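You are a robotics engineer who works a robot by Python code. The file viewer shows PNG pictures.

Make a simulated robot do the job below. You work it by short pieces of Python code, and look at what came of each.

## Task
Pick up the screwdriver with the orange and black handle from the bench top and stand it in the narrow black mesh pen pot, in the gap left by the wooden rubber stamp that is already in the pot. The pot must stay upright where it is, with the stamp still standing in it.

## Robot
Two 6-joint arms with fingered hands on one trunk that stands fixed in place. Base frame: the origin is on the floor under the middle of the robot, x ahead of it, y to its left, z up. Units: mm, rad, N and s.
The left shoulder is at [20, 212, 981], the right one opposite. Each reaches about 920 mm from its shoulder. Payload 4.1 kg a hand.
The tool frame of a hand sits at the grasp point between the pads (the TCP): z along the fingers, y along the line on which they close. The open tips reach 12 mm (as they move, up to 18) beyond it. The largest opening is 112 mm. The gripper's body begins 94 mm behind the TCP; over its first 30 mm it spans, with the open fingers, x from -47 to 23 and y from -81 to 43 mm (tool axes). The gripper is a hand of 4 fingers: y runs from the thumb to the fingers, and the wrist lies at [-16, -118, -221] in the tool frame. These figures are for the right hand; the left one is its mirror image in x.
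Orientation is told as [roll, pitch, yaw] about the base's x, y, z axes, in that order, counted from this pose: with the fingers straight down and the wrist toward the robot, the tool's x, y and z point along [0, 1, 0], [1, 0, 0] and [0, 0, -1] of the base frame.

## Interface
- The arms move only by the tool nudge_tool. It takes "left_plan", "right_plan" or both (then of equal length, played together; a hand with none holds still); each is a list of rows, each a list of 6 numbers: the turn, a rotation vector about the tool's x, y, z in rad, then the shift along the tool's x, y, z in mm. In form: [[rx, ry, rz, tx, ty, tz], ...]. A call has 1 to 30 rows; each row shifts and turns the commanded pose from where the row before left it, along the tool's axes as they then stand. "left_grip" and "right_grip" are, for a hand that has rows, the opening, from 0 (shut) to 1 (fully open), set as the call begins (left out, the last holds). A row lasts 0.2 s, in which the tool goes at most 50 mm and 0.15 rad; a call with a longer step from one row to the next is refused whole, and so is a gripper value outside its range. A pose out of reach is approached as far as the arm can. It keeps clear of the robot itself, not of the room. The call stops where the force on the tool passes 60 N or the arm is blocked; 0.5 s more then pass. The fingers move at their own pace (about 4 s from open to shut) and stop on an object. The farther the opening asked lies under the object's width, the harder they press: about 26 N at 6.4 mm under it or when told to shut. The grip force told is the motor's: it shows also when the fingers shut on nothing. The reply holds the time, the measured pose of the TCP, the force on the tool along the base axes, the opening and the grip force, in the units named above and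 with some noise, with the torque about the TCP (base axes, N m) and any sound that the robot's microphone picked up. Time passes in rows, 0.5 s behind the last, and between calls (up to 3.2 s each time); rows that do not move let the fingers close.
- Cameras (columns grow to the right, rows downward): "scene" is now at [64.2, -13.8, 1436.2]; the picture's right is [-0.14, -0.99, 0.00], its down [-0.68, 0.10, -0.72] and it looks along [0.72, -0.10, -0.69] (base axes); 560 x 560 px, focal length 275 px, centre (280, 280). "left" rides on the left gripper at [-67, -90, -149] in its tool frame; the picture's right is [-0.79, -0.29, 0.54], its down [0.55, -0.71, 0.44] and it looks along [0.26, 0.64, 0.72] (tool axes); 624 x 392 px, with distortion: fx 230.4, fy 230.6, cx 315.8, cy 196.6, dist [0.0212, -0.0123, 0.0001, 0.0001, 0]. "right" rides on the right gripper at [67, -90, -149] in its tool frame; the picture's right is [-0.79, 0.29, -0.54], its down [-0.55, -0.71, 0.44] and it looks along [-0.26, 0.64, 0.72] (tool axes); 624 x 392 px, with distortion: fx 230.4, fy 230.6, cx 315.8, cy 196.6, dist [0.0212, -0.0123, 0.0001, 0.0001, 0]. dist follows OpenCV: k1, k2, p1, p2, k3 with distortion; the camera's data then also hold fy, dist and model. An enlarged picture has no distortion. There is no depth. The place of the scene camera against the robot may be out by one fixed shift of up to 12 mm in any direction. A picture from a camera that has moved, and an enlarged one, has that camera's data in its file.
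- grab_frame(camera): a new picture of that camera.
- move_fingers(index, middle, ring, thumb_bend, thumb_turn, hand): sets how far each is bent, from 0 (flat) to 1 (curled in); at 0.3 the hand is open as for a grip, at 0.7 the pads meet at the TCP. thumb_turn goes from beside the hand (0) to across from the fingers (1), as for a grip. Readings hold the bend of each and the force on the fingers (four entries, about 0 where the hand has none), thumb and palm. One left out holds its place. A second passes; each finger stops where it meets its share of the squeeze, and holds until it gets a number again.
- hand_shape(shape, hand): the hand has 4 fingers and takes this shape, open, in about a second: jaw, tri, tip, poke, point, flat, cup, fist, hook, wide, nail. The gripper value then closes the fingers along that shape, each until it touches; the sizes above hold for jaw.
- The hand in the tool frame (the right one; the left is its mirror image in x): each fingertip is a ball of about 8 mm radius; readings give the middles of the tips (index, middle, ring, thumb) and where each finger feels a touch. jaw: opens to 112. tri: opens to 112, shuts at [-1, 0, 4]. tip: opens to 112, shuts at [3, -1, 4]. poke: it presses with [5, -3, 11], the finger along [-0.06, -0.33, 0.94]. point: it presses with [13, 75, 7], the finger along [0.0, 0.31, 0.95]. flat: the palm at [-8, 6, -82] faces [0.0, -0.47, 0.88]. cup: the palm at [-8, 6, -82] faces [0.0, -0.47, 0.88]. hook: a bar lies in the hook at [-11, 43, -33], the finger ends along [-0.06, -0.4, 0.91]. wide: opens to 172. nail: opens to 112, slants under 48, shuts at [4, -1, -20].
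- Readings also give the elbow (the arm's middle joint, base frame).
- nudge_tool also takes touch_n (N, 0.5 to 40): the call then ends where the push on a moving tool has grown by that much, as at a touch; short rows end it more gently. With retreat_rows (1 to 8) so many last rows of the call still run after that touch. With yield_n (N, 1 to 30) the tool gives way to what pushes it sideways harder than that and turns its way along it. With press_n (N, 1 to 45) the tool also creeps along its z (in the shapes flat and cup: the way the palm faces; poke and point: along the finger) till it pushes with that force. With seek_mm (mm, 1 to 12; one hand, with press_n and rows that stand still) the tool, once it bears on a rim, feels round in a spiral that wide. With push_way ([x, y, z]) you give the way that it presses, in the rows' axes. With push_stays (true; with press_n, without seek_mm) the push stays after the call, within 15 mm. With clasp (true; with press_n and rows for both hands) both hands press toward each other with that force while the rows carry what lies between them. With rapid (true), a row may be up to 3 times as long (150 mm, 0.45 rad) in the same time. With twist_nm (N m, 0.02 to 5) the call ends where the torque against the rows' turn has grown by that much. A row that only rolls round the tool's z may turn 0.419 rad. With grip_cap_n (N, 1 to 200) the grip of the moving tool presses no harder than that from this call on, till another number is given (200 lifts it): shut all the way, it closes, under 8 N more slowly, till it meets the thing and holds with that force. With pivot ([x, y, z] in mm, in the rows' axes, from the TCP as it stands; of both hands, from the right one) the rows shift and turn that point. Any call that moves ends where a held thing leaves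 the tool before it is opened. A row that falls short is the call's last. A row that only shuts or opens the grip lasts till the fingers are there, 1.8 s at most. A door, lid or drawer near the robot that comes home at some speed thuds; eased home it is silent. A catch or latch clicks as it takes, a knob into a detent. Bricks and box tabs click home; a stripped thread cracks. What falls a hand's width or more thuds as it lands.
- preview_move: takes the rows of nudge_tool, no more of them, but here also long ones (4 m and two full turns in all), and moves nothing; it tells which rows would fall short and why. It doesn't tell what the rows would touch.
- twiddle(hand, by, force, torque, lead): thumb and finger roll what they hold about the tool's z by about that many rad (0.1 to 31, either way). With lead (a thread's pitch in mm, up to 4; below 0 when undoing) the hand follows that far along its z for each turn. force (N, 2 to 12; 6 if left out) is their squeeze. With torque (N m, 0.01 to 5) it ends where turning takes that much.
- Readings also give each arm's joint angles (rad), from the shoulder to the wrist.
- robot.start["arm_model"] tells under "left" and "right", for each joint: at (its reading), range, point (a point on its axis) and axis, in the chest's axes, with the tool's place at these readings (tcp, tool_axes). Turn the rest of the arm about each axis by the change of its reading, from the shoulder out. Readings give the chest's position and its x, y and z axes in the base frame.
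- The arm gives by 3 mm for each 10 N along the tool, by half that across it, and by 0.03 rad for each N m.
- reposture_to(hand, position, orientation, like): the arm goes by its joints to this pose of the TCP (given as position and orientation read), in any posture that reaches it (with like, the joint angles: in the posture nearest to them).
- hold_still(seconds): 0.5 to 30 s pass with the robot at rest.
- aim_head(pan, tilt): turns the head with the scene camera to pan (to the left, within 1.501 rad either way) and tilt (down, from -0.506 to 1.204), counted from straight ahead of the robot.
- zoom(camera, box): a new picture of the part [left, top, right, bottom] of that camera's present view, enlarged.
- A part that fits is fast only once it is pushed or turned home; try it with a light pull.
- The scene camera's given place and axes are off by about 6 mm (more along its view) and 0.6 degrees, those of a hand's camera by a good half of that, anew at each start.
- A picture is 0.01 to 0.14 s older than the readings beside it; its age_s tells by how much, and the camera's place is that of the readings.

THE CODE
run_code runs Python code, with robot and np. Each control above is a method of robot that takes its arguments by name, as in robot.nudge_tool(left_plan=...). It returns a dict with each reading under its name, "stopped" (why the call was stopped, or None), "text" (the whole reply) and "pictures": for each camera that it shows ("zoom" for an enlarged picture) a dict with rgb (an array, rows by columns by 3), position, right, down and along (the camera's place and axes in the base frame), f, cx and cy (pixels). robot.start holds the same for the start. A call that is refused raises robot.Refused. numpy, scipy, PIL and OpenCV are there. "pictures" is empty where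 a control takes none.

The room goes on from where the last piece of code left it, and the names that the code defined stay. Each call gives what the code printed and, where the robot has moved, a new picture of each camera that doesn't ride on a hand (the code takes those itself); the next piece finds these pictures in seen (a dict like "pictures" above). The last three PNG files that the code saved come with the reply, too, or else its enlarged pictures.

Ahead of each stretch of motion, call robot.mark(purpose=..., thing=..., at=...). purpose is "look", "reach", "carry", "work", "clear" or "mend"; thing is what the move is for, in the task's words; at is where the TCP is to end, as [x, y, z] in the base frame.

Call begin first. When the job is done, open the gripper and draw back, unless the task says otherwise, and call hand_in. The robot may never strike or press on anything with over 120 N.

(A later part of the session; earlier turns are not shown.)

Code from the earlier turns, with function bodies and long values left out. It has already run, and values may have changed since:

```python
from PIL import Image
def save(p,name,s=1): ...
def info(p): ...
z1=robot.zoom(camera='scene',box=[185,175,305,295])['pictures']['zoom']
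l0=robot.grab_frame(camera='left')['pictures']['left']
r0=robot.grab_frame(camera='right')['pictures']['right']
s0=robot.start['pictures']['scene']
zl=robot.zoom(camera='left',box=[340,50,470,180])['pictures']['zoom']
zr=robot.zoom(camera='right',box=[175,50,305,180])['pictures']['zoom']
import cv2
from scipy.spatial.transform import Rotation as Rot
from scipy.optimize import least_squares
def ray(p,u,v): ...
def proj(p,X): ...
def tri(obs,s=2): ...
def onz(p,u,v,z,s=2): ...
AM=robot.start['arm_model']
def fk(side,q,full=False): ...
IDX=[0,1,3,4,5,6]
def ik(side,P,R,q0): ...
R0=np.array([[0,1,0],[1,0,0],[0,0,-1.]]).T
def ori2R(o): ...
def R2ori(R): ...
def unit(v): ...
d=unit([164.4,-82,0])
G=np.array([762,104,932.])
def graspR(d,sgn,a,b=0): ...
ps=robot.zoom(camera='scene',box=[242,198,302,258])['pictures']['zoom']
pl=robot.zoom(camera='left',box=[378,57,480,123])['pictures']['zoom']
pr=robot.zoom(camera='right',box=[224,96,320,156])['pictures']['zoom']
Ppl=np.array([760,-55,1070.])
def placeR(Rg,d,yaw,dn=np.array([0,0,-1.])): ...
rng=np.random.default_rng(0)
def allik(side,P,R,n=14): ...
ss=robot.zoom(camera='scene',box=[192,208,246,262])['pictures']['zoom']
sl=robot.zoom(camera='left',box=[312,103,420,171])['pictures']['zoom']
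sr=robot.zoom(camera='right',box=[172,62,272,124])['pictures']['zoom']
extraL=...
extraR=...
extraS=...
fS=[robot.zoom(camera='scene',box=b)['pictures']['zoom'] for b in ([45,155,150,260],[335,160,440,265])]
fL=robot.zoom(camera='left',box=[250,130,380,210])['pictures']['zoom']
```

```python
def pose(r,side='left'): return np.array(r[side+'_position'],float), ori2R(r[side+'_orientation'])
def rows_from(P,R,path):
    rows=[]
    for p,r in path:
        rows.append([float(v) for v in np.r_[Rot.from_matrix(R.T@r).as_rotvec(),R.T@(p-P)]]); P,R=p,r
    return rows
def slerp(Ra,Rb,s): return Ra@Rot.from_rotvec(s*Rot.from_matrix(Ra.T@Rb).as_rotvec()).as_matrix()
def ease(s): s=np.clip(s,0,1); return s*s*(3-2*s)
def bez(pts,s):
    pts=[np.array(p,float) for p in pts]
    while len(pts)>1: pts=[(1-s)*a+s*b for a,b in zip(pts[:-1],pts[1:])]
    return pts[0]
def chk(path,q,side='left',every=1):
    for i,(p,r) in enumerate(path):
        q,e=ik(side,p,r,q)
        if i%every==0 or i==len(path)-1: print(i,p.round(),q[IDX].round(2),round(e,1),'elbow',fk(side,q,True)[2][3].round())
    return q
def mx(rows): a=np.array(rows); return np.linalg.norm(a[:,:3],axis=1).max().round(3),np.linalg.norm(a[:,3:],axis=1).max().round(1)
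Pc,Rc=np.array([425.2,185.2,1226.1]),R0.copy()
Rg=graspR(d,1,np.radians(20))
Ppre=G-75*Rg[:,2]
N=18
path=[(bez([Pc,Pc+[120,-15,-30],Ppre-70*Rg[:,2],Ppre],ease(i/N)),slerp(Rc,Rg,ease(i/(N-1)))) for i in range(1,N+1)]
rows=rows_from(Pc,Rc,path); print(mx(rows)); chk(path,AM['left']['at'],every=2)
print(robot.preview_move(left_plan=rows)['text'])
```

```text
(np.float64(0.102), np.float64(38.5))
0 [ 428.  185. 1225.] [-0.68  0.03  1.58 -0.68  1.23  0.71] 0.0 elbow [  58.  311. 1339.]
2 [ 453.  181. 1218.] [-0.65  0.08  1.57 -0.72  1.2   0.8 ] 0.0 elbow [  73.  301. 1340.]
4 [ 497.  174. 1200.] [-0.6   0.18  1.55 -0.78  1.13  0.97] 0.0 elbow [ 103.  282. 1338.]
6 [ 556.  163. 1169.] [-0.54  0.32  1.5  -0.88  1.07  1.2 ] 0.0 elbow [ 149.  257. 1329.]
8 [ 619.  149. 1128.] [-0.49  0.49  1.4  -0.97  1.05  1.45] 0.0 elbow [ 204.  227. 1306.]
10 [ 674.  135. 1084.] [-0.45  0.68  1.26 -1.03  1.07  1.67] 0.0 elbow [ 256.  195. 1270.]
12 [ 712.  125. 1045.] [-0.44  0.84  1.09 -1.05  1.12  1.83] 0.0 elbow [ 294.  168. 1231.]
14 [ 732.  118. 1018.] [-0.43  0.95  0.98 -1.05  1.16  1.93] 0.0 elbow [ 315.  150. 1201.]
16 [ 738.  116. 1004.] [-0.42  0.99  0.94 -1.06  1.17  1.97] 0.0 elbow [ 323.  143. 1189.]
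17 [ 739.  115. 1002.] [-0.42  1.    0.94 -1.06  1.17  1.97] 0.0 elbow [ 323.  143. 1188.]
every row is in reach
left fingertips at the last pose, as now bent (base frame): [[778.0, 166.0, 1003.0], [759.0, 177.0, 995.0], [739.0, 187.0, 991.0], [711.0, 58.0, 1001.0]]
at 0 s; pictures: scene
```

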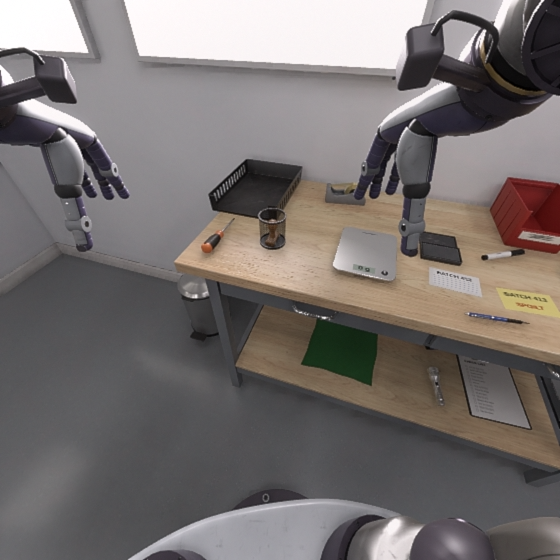

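```python
robot.mark(purpose='reach',thing='screwdriver with the orange and black handle',at=Ppre.round().tolist())
r=robot.nudge_tool(left_plan=rows,left_grip=0.58); print(r['text'])
Pc,Rc=path[-1]; print(Pc,R2ori(Rc))
g=robot.grab_frame(camera='left'); l1=g['pictures']['left']; save(l1,'l1.png',2); print(info(l1)); print(g.keys())
zr1=robot.zoom(camera='right',box=[140,20,310,126])['pictures']['zoom']; save(zr1,'zr1.png',2)
zs1=robot.zoom(camera='scene',box=[170,170,270,270])['pictures']['zoom']; save(zs1,'zs1.png',2)
```

```text
time: 4.1
left_position: [739.8, 115.8, 1003.8]
left_orientation: [-0.346, 0.001, 1.104]
left_wrist_force: [-0.8, 0.0, 0.2]
left_torque: [-0.02, 0.01, -0.03]
left_gripper_width: 64.4
left_grip_force: 0.0
left_shape: jaw
left_bend: [0.47, 0.47, 0.47, 0.48, 1.0]
left_finger forces: [0.1, 0.1, 0.0, 0.0, 0.0, 0.0]
left_fingertips: [[-10.3, 39.7, 5.0], [11.1, 40.1, 4.3], [32.6, 40.6, -0.5], [-0.3, -41.2, 3.4]]
left_joint angles: [-0.421, 0.998, 0.0, 0.934, -1.052, 1.169, 1.958]
left_elbow: [324.8, 144.8, 1186.6]
right_position: [347.5, -181.3, 1244.5]
right_orientation: [-0.001, 0.0, 0.001]
right_wrist_force: [-0.1, 0.2, 0.8]
right_torque: [0.02, -0.01, 0.01]
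right_gripper_width: 111.7
right_grip_force: 0.0
right_shape: jaw
right_bend: [0.3, 0.3, 0.3, 0.3, 0.97]
right_finger forces: [0.0, 0.1, 0.0, 0.0, 0.1, 0.0]
right_fingertips: [[11.6, 63.0, 4.2], [-11.3, 64.1, 3.4], [-34.6, 64.0, -0.7], [-0.1, -64.2, 1.6]]
right_joint angles: [-0.881, -0.122, 0.0, 1.689, -0.703, 1.4, 0.826]
right_elbow: [11.2, -343.5, 1328.8]
left joints allow a turn about the tool's z of: [1.222, 0.0]
chest position: [-0.1, 0.4, 980.6]
chest axes: [[1.0, 0.0, 0.0], [0.0, 1.0, 0.0], [0.0, 0.0, 1.0]]
head pan, tilt: [-0.145, 0.763]
[ 739.045  115.449 1002.477] [-0.349  0.     1.108]
{'position': [709.1, 30.7, 1166.3], 'right': [0.6985, -0.6749, -0.2381], 'down': [-0.6544, -0.4677, -0.5941], 'along': [0.2896, 0.5709, -0.7683], 'f': 230.4, 'cx': 315.8, 'cy': 196.6, 'fy': 230.6, 'dist': [0.0212, -0.0123, 0.0001, 0.0001, 0.0], 'model': 'radial', 'age_s': 0.08}
dict_keys(['stopped', 'text', 'taken', 'pictures'])
at 4 s; pictures: scene, l1.png, zr1.png, zs1.png
```

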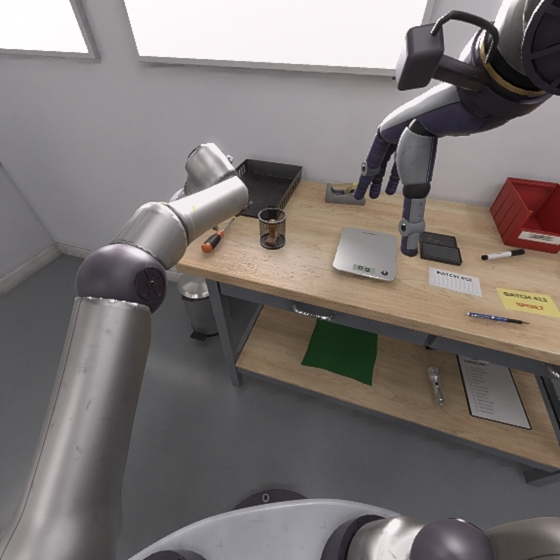

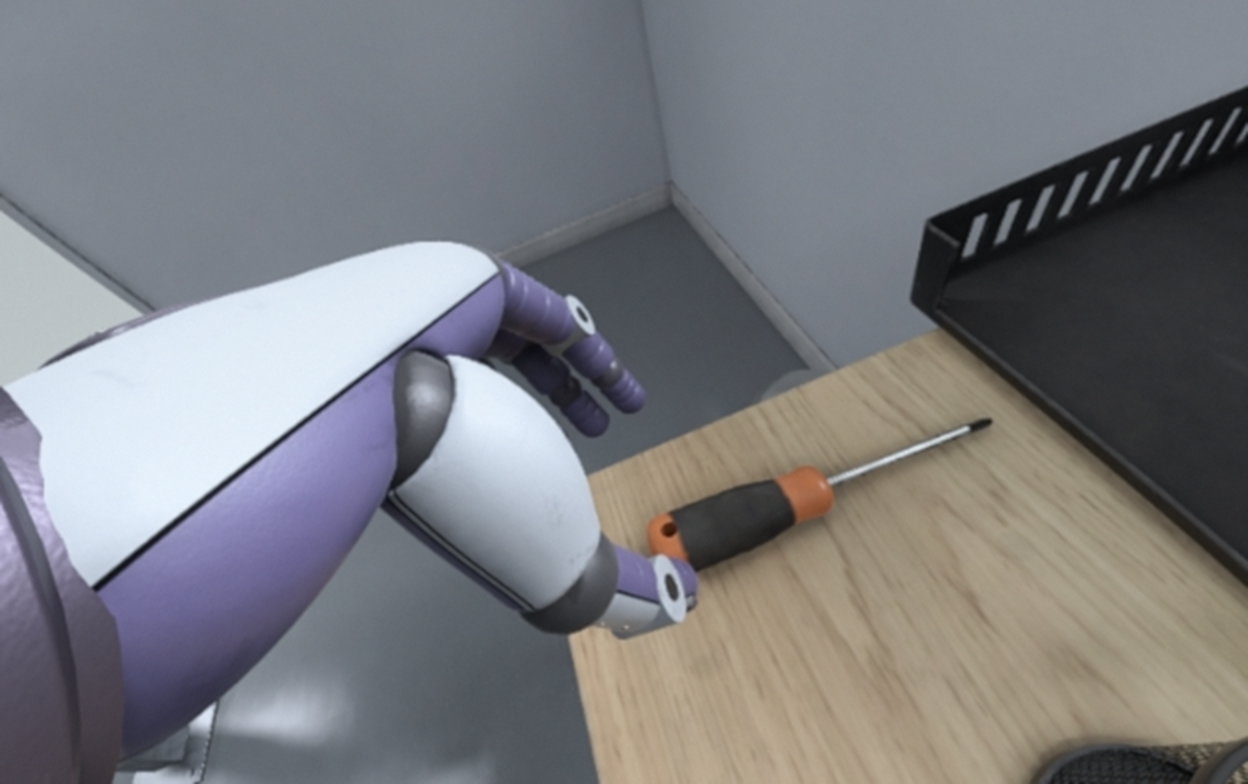

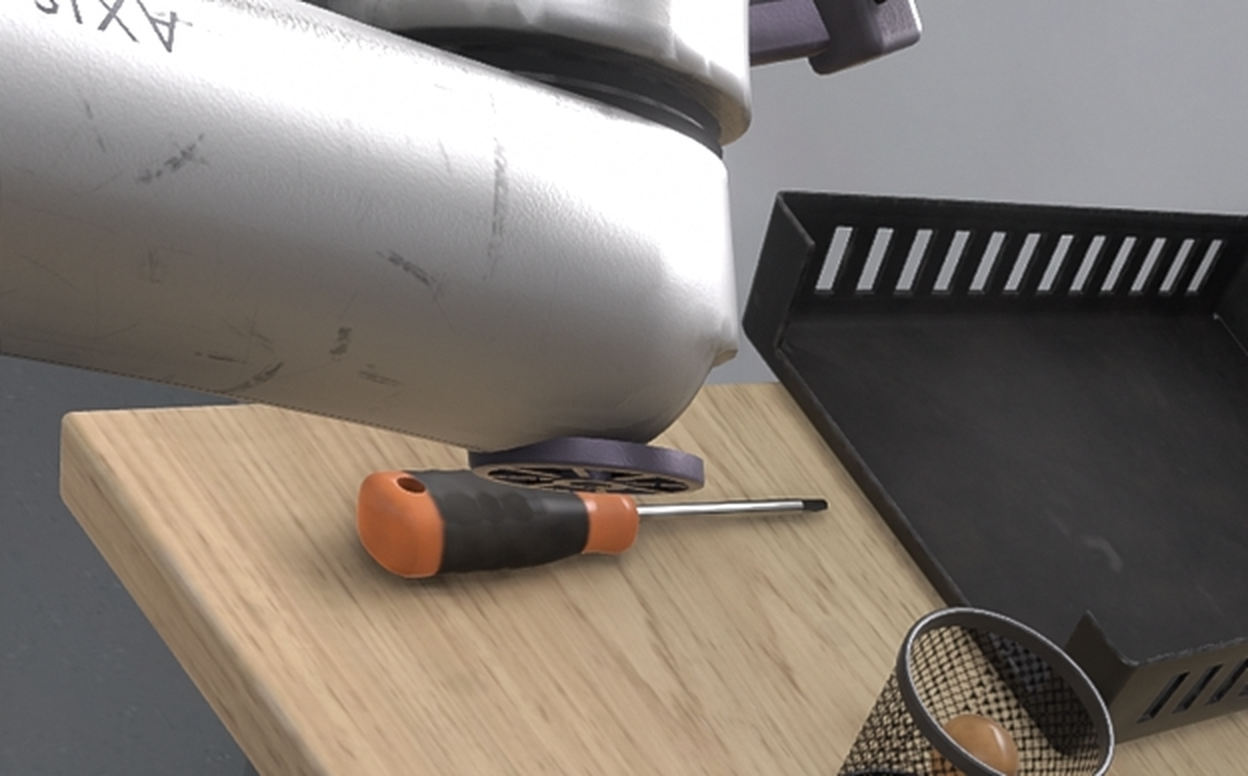

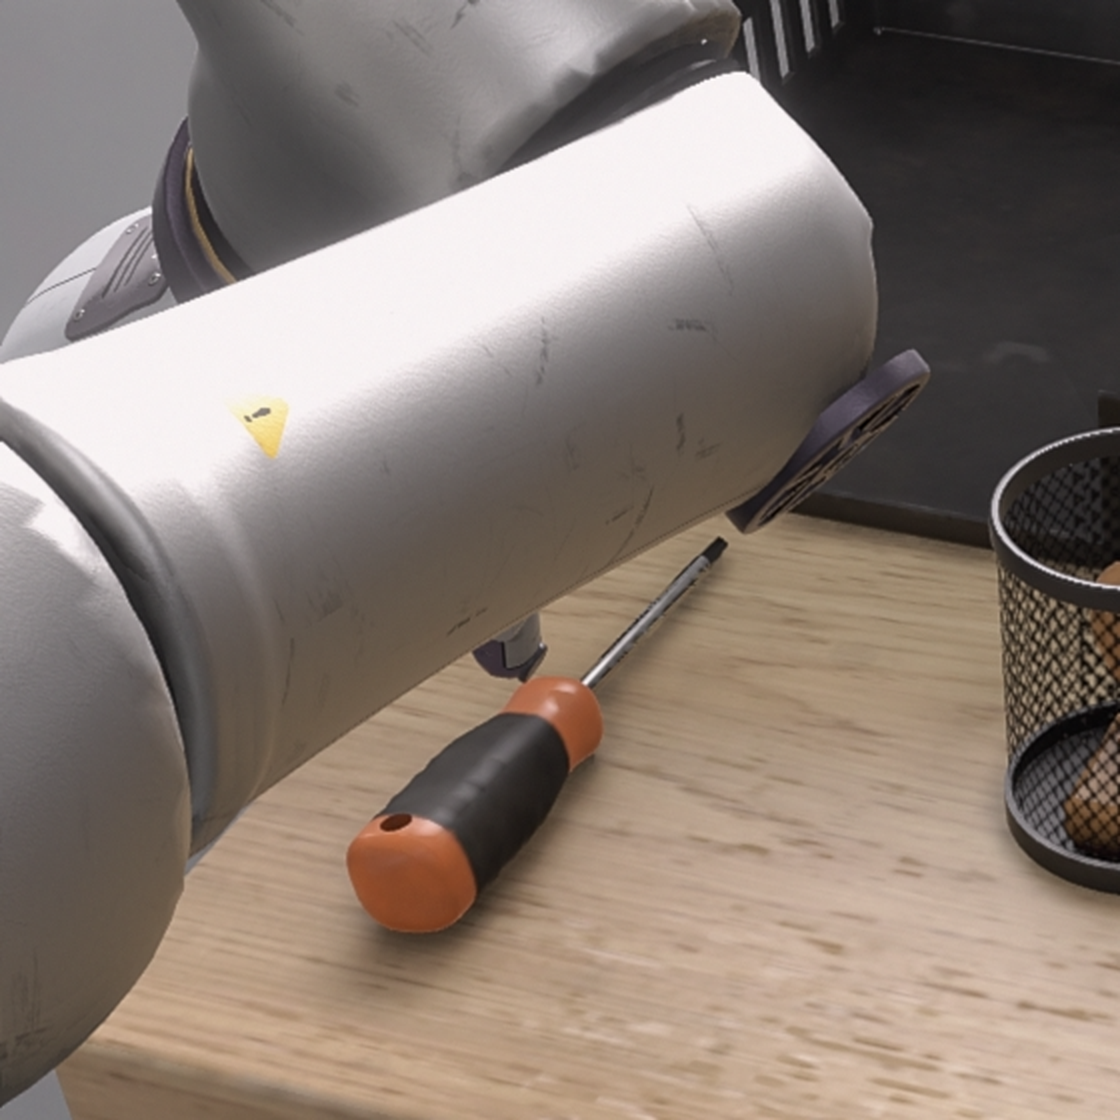

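```python
r_pre=r
sl1=robot.zoom(camera='left',box=[315,185,505,303])['pictures']['zoom']; save(sl1,'sl1.png',2); print(info(sl1))
tl1=robot.zoom(camera='left',box=[350,225,620,392])['pictures']['zoom']; save(tl1,'tl1.png',2); print(info(tl1))
ul1=robot.zoom(camera='left',box=[430,50,624,172])['pictures']['zoom']; save(ul1,'ul1.png',2); print(info(ul1))
```

```text
{'position': [709.1, 30.7, 1166.3], 'right': [0.6985, -0.6749, -0.2381], 'down': [-0.6544, -0.4677, -0.5941], 'along': [0.2896, 0.5709, -0.7683], 'f': 762.0, 'cx': 3.1, 'cy': 38.3, 'age_s': 0.08}
{'position': [709.1, 30.7, 1166.3], 'right': [0.6985, -0.6749, -0.2381], 'down': [-0.6544, -0.4677, -0.5941], 'along': [0.2896, 0.5709, -0.7683], 'f': 515.4, 'cx': -75.8, 'cy': -61.9, 'age_s': 0.08}
{'position': [709.1, 30.7, 1166.3], 'right': [0.6985, -0.6749, -0.2381], 'down': [-0.6544, -0.4677, -0.5941], 'along': [0.2896, 0.5709, -0.7683], 'f': 719.5, 'cx': -353.2, 'cy': 464.4, 'age_s': 0.08}
at 4 s; pictures: sl1.png, tl1.png, ul1.png
```

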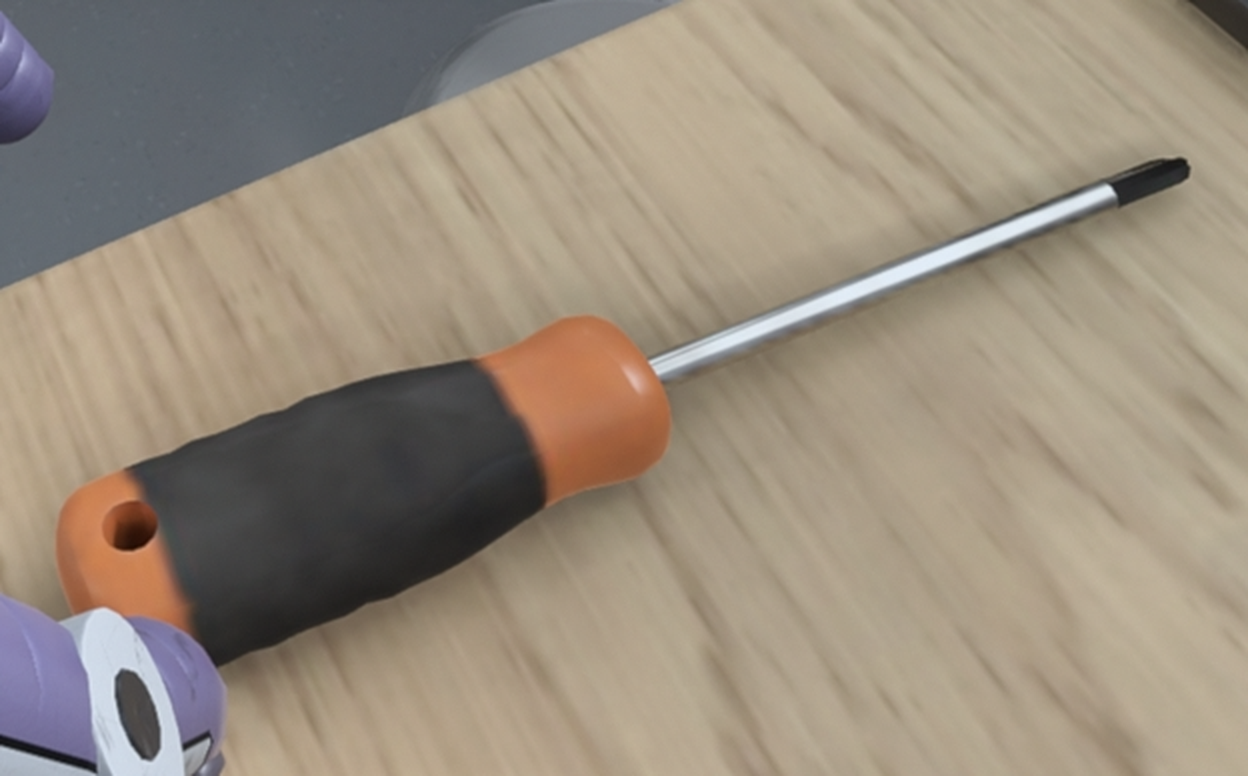

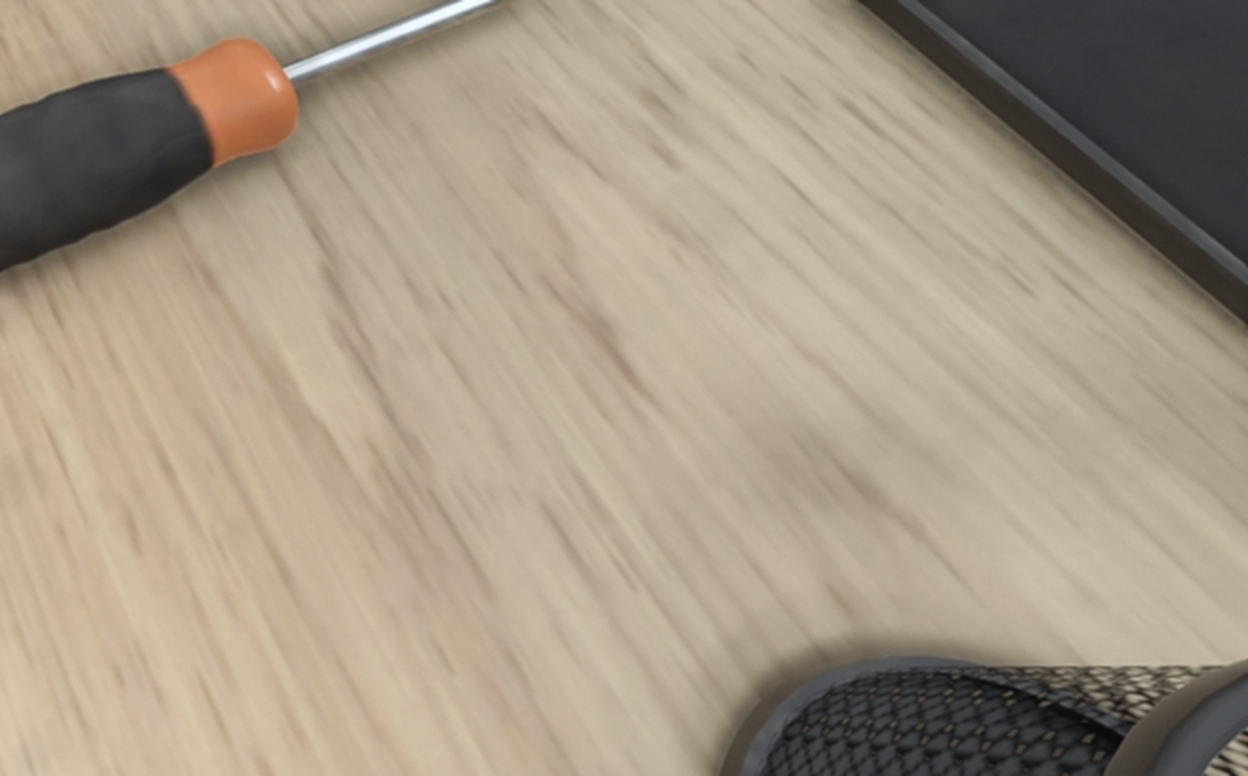

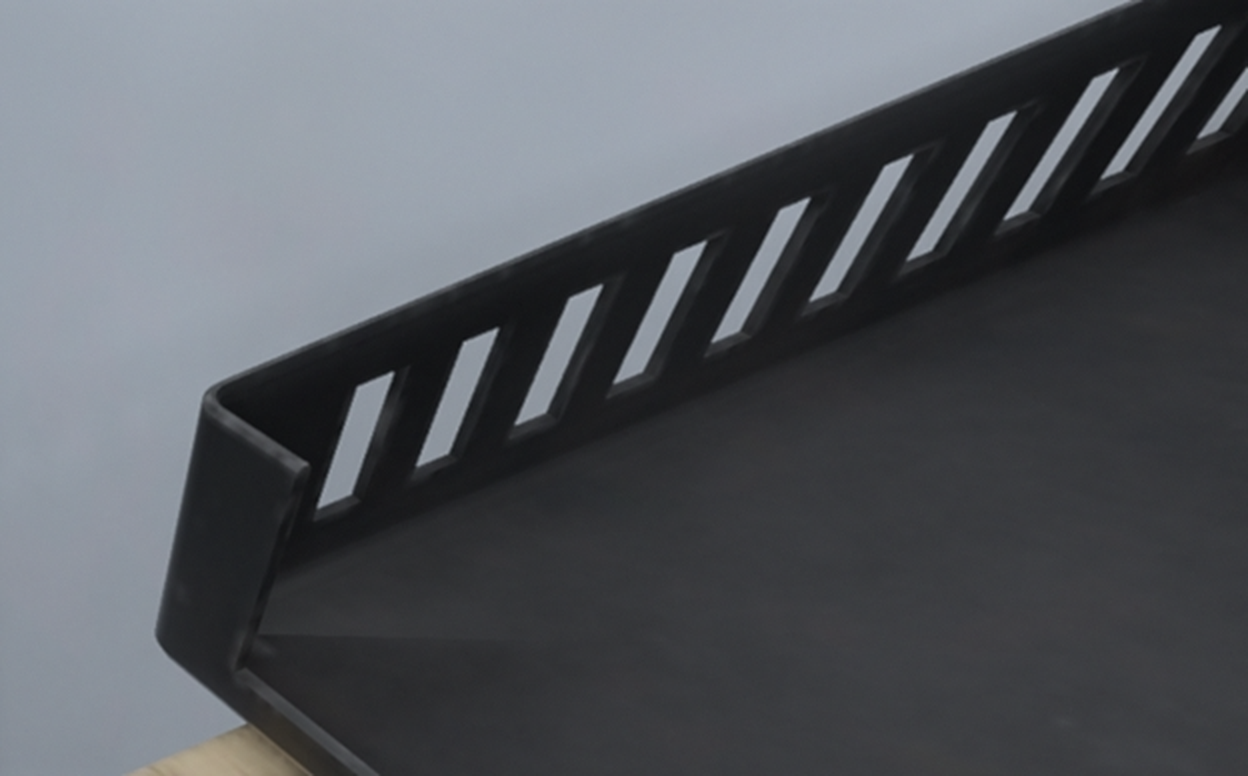

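```python
def tag(cam,*ps_):
    for p in ps_: p['cam']=cam
tag('S',s0,z1,ps,ss,zs1,*extraS,*fS); tag('L',l0,zl,pl,sl,l1,sl1,tl1,ul1,fL,*extraL); tag('R',r0,zr,pr,sr,zr1,*extraR)
CAL={c:np.zeros(6) for c in 'SLR'}
def cor(p,cal=None):
    c=(cal or CAL)[p['cam']]; A=np.c_[p['right'],p['down'],p['along']]
    B=A@Rot.from_rotvec(c[3:]).as_matrix(); q=dict(p)
    q.update(position=np.array(p['position'])+A@c[:3],right=B[:,0],down=B[:,1],along=B[:,2]); return q
PTS=dict(tip=[(ss,884,211),(sl,624,70),(sr,1008,339),(sl1,1188,166)],
 blk=[(ss,846,254),(sl,623,105),(sr,964,341),(sl1,1112,194)],
 hole=[(ss,277,735),(sl,580,599),(sr,301,305),(sl1,130,526)],
 lip=[(ps,487,130),(pl,285,132),(pr,836,101)],
 lipL=[(z1,279,195),(zl,199,292),(zr1,812,240),(ul1,308,465)],
 corL=[(z1,219,182),(zl,151,310),(zr1,780,194),(ul1,210,396)],
 corR=[(ps,648,153),(pl,416,74),(pr,918,196)],
 knot=[(ps,1045,760),(pl,1023,306),(pr,837,749)])
RIM=[(ps,u,v) for u,v in [(315,335),(565,190),(820,328),(565,458),(400,424),(740,419),(400,228),(730,222)]]+\
    [(pl,u,v) for u,v in [(362,305),(480,381),(700,312),(831,140),(720,45),(500,110),(600,361),(390,207)]]+\
    [(pr,u,v) for u,v in [(517,180),(600,100),(760,155),(873,320),(790,414),(640,366),(548,273)]]
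BASE=[(ps,u,v) for u,v in [(338,792),(572,921),(811,785),(420,890),(730,884)]]+[(pl,u,v) for u,v in [(462,625),(580,714),(780,662),(888,505),(780,410)]]+[(pr,u,v) for u,v in [(360,470),(480,630),(620,676),(450,382)]]+[(tl1,u,v) for u,v in [(900,663),(800,700),(752,765)]]
PLANE=[]; KNOWN=[]
def onz_(p,u,v,z,s=2):
    o,dd=ray(p,u/s,v/s); return o+dd*(z-o[2])/dd[2]
def tri_(obs,s=2):
    A=np.zeros((3,3));b=np.zeros(3);rs=[]
    for p,u,v in obs:
        o,dd=ray(p,u/s,v/s); M=np.eye(3)-np.outer(dd,dd); A+=M;b+=M@o; rs.append((o,M))
    X=np.linalg.solve(A,b); return X,np.concatenate([M@(X-o) for o,M in rs])
def BA(x0=None):
    def f(x):
        cal={c:x[6*i:6*i+6]*np.r_[1,1,1,.001,.001,.001] for i,c in enumerate('SLR')}; zt,px,py,zr_,rr,zb=x[18:24]
        cache={}
        def C(p):
            if id(p) not in cache: cache[id(p)]=cor(p,cal)
            return cache[id(p)]
        res=[x[0:6]/np.r_[7,7,9,8,8,8],x[6:12]/np.r_[2.5,2.5,3.5,4.5,4.5,4.5],x[12:18]/np.r_[2.5,2.5,3.5,4.5,4.5,4.5]]
        for n,obs in PTS.items():
            X,e=tri_([(C(p),u,v) for p,u,v in obs]); res.append(e/.5)
            if n=='knot': res.append([(X[2]-zt)/.7])
        for L_,z in ((RIM,zr_),(BASE,zb)):
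            res.append([(np.linalg.norm(onz_(C(p),u,v,z)[:2]-[px,py])-rr)/.6 for p,u,v in L_])
        for (p,u,v),(p2,u2,v2) in PLANE: res.append((onz_(C(p),u,v,zt)-onz_(C(p2),u2,v2,zt))[:2]/1.0)
        for p,u,v,X,sg in KNOWN:
            o,dd=ray(C(p),u/2,v/2); res.append(np.cross(X-o,dd)/sg)
        return np.concatenate(res)
    s=least_squares(f,np.r_[np.zeros(18),915,752,-77,1013,40,922] if x0 is None else x0,loss='soft_l1',f_scale=2)
    for i,c in enumerate('SLR'): CAL[c]=s.x[6*i:6*i+6]*np.r_[1,1,1,.001,.001,.001]
    sd=np.sqrt(np.diag(np.linalg.inv(s.jac.T@s.jac)))
    print(s.x[:18].reshape(3,6).round(1)); print('zt,px,py,zrim,r,zb',s.x[18:].round(1),sd[18:].round(1),'rms',np.sqrt(np.mean(s.fun**2)).round(2))
    for n,obs in PTS.items(): print(n,tri([(cor(p),u,v) for p,u,v in obs]))
    return s.x
xb=BA()
```

```text
[[ -4.2   7.5   8.9 -10.2  -5.2 -12.7]
 [  0.7   2.    0.2  -3.4   3.6  -1.1]
 [  4.5   0.7  -0.4  -2.3   4.6   2.1]]
zt,px,py,zrim,r,zb [901.4 768.5 -83.4 999.6  39.3 912. ] [3.3 1.8 1.4 2.7 0.2 2.9] rms 0.68
tip (array([914.1,  33.4, 908.6]), [0.5, 0.4, 0.3, 0.2])
blk (array([901.8,  39.7, 908.9]), [0.2, 0.3, 0.3, 0.1])
hole (array([745.1, 118.7, 933.8]), [0.2, 0.2, 0.1, 0.0])
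lip (array([889. , -82.4, 965.9]), [0.1, 0.2, 0.1])
lipL (array([968.6,  93.2, 968.8]), [0.5, 0.6, 0.6, 0.6])
corL (array([984.3, 116.7, 967.1]), [0.3, 0.5, 0.2, 0.5])
corR (array([ 884.2, -110. ,  961.7]), [0.5, 1.0, 0.7])
knot (array([ 778.6, -166.3,  901.4]), [0.3, 0.3, 0.1])
at 4 s; pictures: none, as the robot has not moved
```

```python
X0,X1,Y0,Y1,RES=560,960,-420,200,0.5
gx,gy=np.meshgrid(np.arange(X1,X0,-RES),np.arange(Y1,Y0,-RES),indexing='ij')
def rect(p,z):
    uv=proj(cor(p),np.c_[gx.ravel(),gy.ravel(),np.full(gx.size,z)])-.5
    m=uv.reshape(*gx.shape,2).astype(np.float32)
    return cv2.remap(p['rgb'],m[...,0],m[...,1],cv2.INTER_CUBIC)
def woodmask(im):
    f=im.astype(float); return ((f[...,0]>120)&(f[...,0]-f[...,2]>12)&(f[...,0]-f[...,1]<50)&(f[...,1]>f[...,2])).astype(np.uint8)
def hp(im):
    g=np.log(im.astype(np.float32).mean(2)+5); return cv2.GaussianBlur(g,(0,0),1.2)-cv2.GaussianBlur(g,(0,0),6)
def match(pa,pb,z,W=32,S=12,thr=.75):
    A,B=rect(pa,z),rect(pb,z); m=cv2.erode(woodmask(A)&woodmask(B),np.ones((2*(W+S)+5,)*2,np.uint8),borderValue=0); a,b=hp(A),hp(B); out=[]
    for i in range(0,A.shape[0],45):
        for j in range(0,A.shape[1],45):
            if not m[i,j]: continue
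            c=cv2.matchTemplate(b[i-W-S:i+W+S+1,j-W-S:j+W+S+1],a[i-W:i+W+1,j-W:j+W+1],cv2.TM_CCOEFF_NORMED)
            k=np.unravel_index(c.argmax(),c.shape)
            if c.max()<thr or min(k)==0 or max(k)==2*S: continue
            Xa=np.array([gx[i,j],gy[i,j],z]); Xb=Xa-RES*np.array([k[0]-S,k[1]-S,0])
            out.append(((pa,*(2*proj(cor(pa),Xa)[0])),(pb,*(2*proj(cor(pb),Xb)[0]))))
    return out
PLANE=[]
for n,(pa,pb) in enumerate([(tl1,zr),(tl1,zl),(tl1,extraS[2]),(sl1,sr),(zl,zr),(zr,extraS[2]),(extraL[1],extraR[0]),(extraL[2],extraR[0]),(extraS[0],extraR[0]),(extraS[0],extraL[1]),(extraS[1],extraR[1])]):
    m=match(pa,pb,xb[18]); print(n,len(m)); PLANE+=m[::max(1,len(m)//12)]
xb=BA(xb)
Image.fromarray(np.vstack([rect(sl1,917)[:520,:700],rect(sr,917)[:520,:700]])).save('rect.png')
```

```text
0 13
1 10
2 14
3 1
4 46
5 24
6 36
7 25
8 42
9 50
10 0
[[ -2.8   6.3   9.6 -10.7  -5.9 -14.9]
 [  0.4   2.7  -0.4  -2.3   4.5  -1.3]
 [  4.8   1.    0.4  -1.1   4.5   1.7]]
zt,px,py,zrim,r,zb [ 903.1  767.6  -83.7 1000.6   39.3  913.3] [2.6 1.6 1.3 2.5 0.2 2.6] rms 0.5
tip (array([913.1,  32.9, 909.6]), [0.3, 0.3, 0.1, 0.2])
blk (array([900.9,  39.2, 909.9]), [0.2, 0.3, 0.1, 0.1])
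hole (array([744.6, 118.1, 934.4]), [0.2, 0.1, 0.1, 0.1])
lip (array([887.4, -82.5, 967.4]), [0.2, 0.3, 0.1])
lipL (array([967.8,  92.7, 969.5]), [0.8, 0.5, 0.8, 0.7])
corL (array([983.7, 116.2, 967.6]), [0.5, 0.6, 0.1, 0.3])
corR (array([ 882.4, -110.1,  963.3]), [0.5, 0.9, 0.7])
knot (array([ 776.9, -166.2,  903.4]), [0.2, 0.2, 0.0])
at 4 s; pictures: rect.png
```

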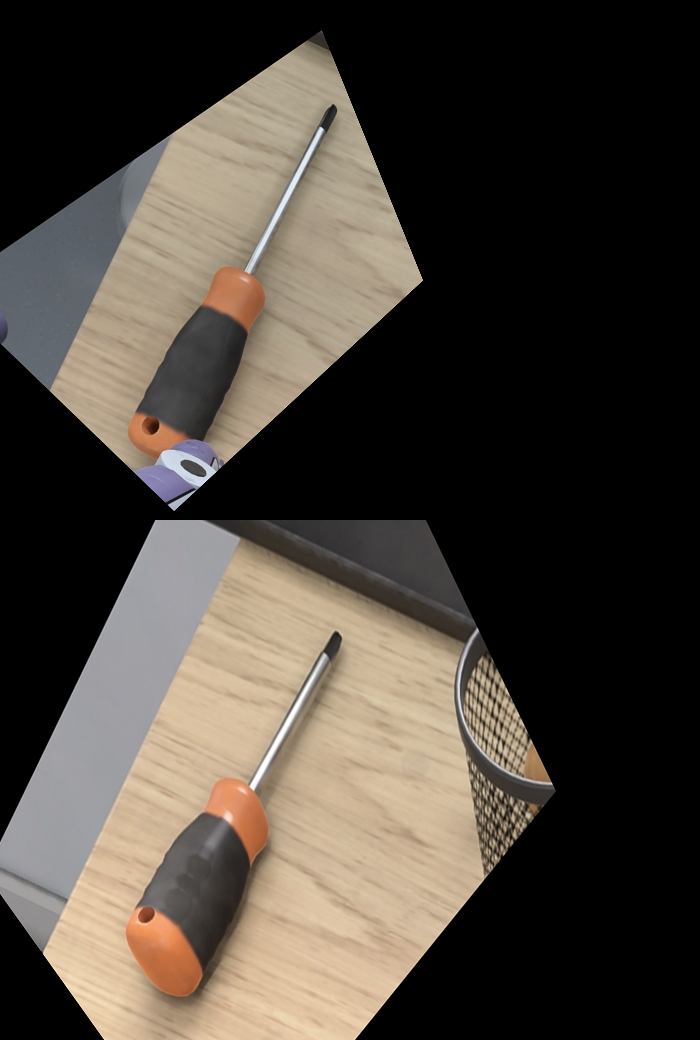

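```python
def draw(p,name=None,lines=(),balls=(),s=2):
    q=cor(p); im=cv2.resize(p['rgb'],None,fx=s,fy=s,interpolation=cv2.INTER_CUBIC)
    for L_ in lines:
        uv=proj(q,np.array(L_))*s; cv2.polylines(im,[(uv*8).round().astype(np.int32)],False,(0,255,0),1,cv2.LINE_AA,3)
    for X,rad in balls:
        v=unit(X-q['position']); a=unit(np.cross(v,[0,0,1.])); b=np.cross(v,a); t=np.linspace(0,2*np.pi,40)[:,None]
        uv=proj(q,X+rad*(np.cos(t)*a+np.sin(t)*b))*s; cv2.polylines(im,[(uv*8).round().astype(np.int32)],False,(255,0,0),1,cv2.LINE_AA,3)
    if name: Image.fromarray(im).save(name)
    return im
def circ(c,rad,n=(0,0,1.)):
    n=unit(n); a=unit(np.cross(n,[.3,.8,.1])); b=np.cross(n,a); t=np.linspace(0,2*np.pi,60)[:,None]; return np.array(c)+rad*(np.cos(t)*a+np.sin(t)*b)
def tips(r,side='left'):
    P,R=pose(r,side); return [P+R@np.array(t) for t in r[side+'_fingertips']]
fl1=robot.zoom(camera='left',box=[255,155,365,225])['pictures']['zoom']; tag('L',fl1)
a=np.hstack([draw(fS[0],balls=[(t,8) for t in tips(robot.start)],s=1.2),draw(fS[1],balls=[(t,8) for t in tips(robot.start,'right')],s=1.2)]); Image.fromarray(a).save('f1.png')
a=np.vstack([draw(fL,balls=[(t,8) for t in tips(robot.start)],s=1.5),draw(fl1,balls=[(t,8) for t in tips(r_pre)],s=1.5)]); Image.fromarray(a).save('f2.png')
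# axis of the screwdriver from image lines
def plane_n(p,a,b): o,d1=ray(cor(p),a[0]/2,a[1]/2); o,d2=ray(cor(p),b[0]/2,b[1]/2); return unit(np.cross(d1,d2))
ns=np.array([plane_n(ss,(884,211),(628,478)),plane_n(sl,(624,70),(618,640)),plane_n(sr,(1008,339),(687,351)),plane_n(sl1,(1188,166),(656,371))])
ax=np.linalg.svd(ns)[2][-1]; ax*=np.sign(ax[0]); TIP=tri([(cor(p),u,v) for p,u,v in PTS['tip']])[0]; print(ax,TIP,TIP-190*ax)
draw(sl1,'f3.png',lines=[[TIP,TIP-205*ax]]+[circ(TIP-s*ax,rad,ax) for s,rad in [(97,3),(105,14),(120,13),(140,17),(160,18),(185,17),(200,12)]]);
```

```text
[ 0.897 -0.438 -0.062] [913.1  32.9 909.6] [742.668 116.058 921.336]
at 4 s; pictures: f1.png, f2.png, f3.png
```

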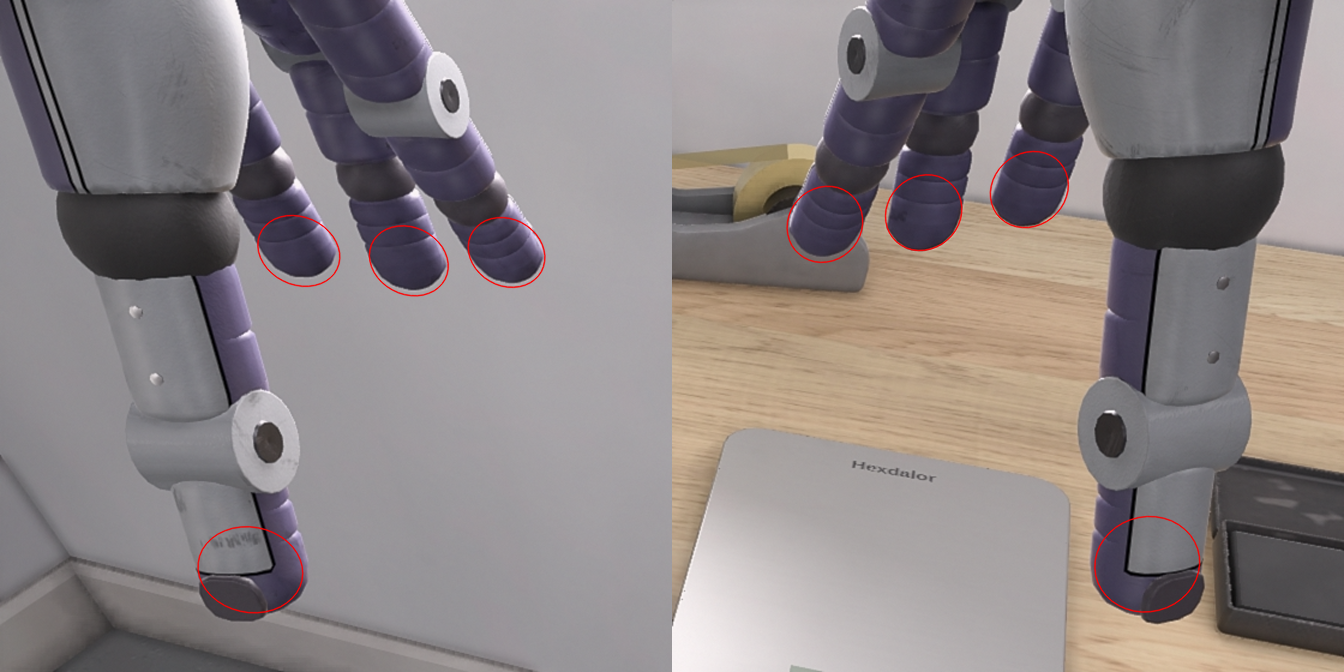

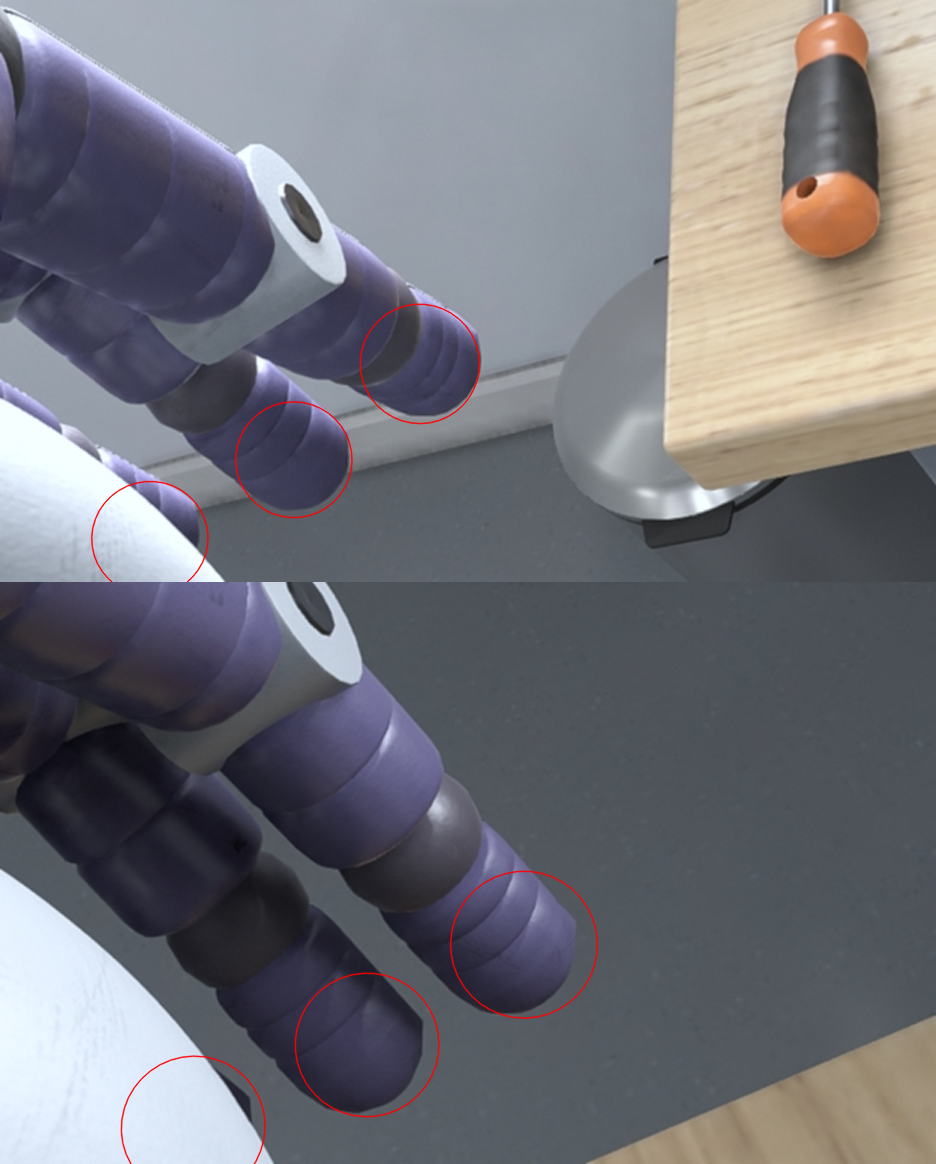

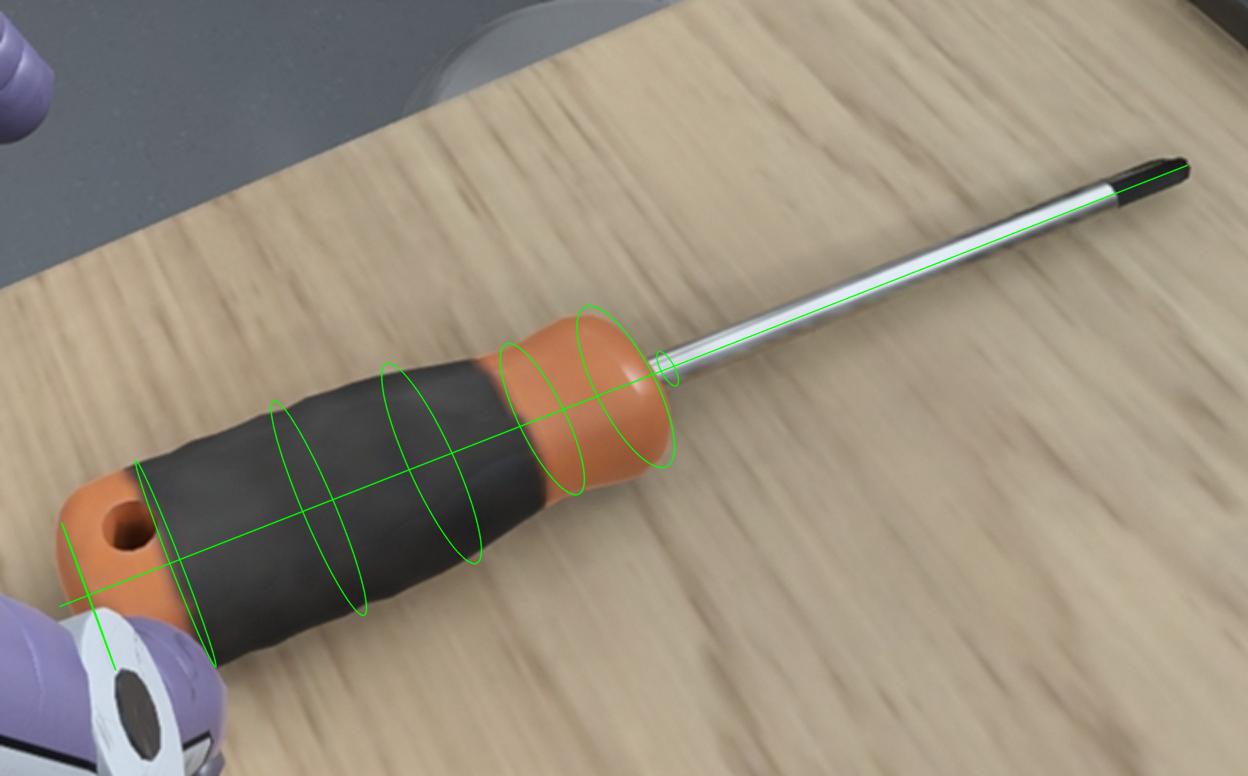

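```python
d=unit([ax[0],ax[1],0]); G=TIP-156*ax; G[2]=924.5
Rg=graspR(d,1,np.radians(20))
N=8
path=[(bez([Pc,G-35*Rg[:,2],G],ease(i/N)),slerp(Rc,Rg,ease(i/(N-2)))) for i in range(1,N+1)]
rows=rows_from(Pc,Rc,path); print(G,mx(rows)); qg=chk(path,r['left_joint angles'],every=2)
print(robot.preview_move(left_plan=rows)['text'])
```

```text
[773.167 101.177 924.5  ] (np.float64(0.002), np.float64(16.4))
0 [741. 115. 999.] [-0.42  1.01  0.93 -1.06  1.17  1.97] 0.0 elbow [ 325.  142. 1185.]
2 [753. 110. 975.] [-0.41  1.07  0.88 -1.06  1.15  1.98] 0.0 elbow [ 336.  134. 1165.]
4 [765. 105. 947.] [-0.39  1.15  0.8  -1.07  1.14  1.98] 0.0 elbow [ 348.  125. 1139.]
6 [772. 102. 927.] [-0.38  1.2   0.76 -1.07  1.13  1.98] 0.0 elbow [ 354.  120. 1121.]
7 [773. 101. 924.] [-0.38  1.21  0.75 -1.07  1.13  1.98] 0.0 elbow [ 355.  119. 1119.]
every row is in reach
left fingertips at the last pose, as now bent (base frame): [[800.0, 132.0, 924.0], [782.0, 141.0, 917.0], [764.0, 151.0, 914.0], [756.0, 64.0, 922.0]]
at 4 s; pictures: scene
```

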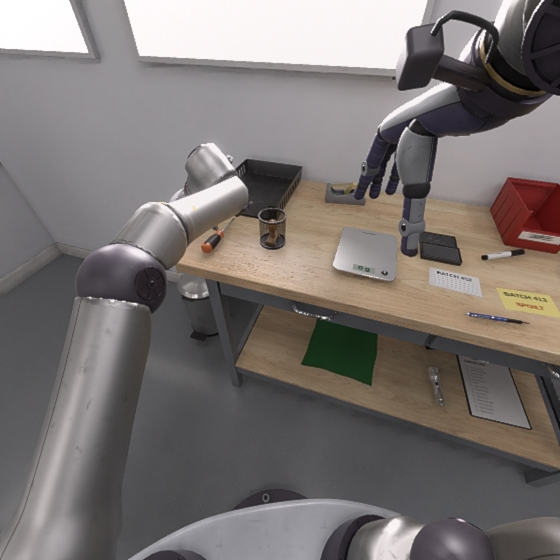

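```python
def show(r): print('stopped:',r['stopped']); print('\n'.join(l for l in r['text'].split('\n') if not l.startswith(('right','chest','head'))))
robot.mark(purpose='reach',thing='screwdriver with the orange and black handle',at=G.round().tolist())
r=robot.nudge_tool(left_plan=rows,left_grip=0.47); show(r); Pc,Rc=path[-1]; r_g=r
sl2=robot.zoom(camera='left',box=[270,130,560,312])['pictures']['zoom']; tag('L',sl2)
draw(sl2,'sl2.png',lines=[[TIP,TIP-205*ax]],balls=[(t,8) for t in tips(r)]);
zr2=robot.zoom(camera='right',box=[140,20,310,126])['pictures']['zoom']; save(zr2,'zr2.png',2)
```

```text
stopped: None
time: 6.2
left_position: [772.9, 99.8, 926.9]
left_orientation: [-0.348, 0.002, 1.111]
left_wrist_force: [0.0, 0.0, 0.0]
left_torque: [-0.02, 0.03, -0.02]
left_gripper_width: 52.5
left_grip_force: 0.0
left_shape: jaw
left_bend: [0.51, 0.51, 0.51, 0.5, 1.0]
left_finger forces: [0.1, 0.0, 0.0, 0.1, 0.0, 0.0]
left_fingertips: [[-9.2, 33.7, 3.4], [10.8, 34.0, 4.3], [31.8, 34.9, -0.6], [0.3, -33.5, 3.1]]
left_joint angles: [-0.382, 1.208, 0.0, 0.742, -1.066, 1.136, 1.963]
left_elbow: [356.7, 121.2, 1118.7]
left joints allow a turn about the tool's z of: [1.222, 0.0]
at 6 s; pictures: scene, sl2.png, zr2.png
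```

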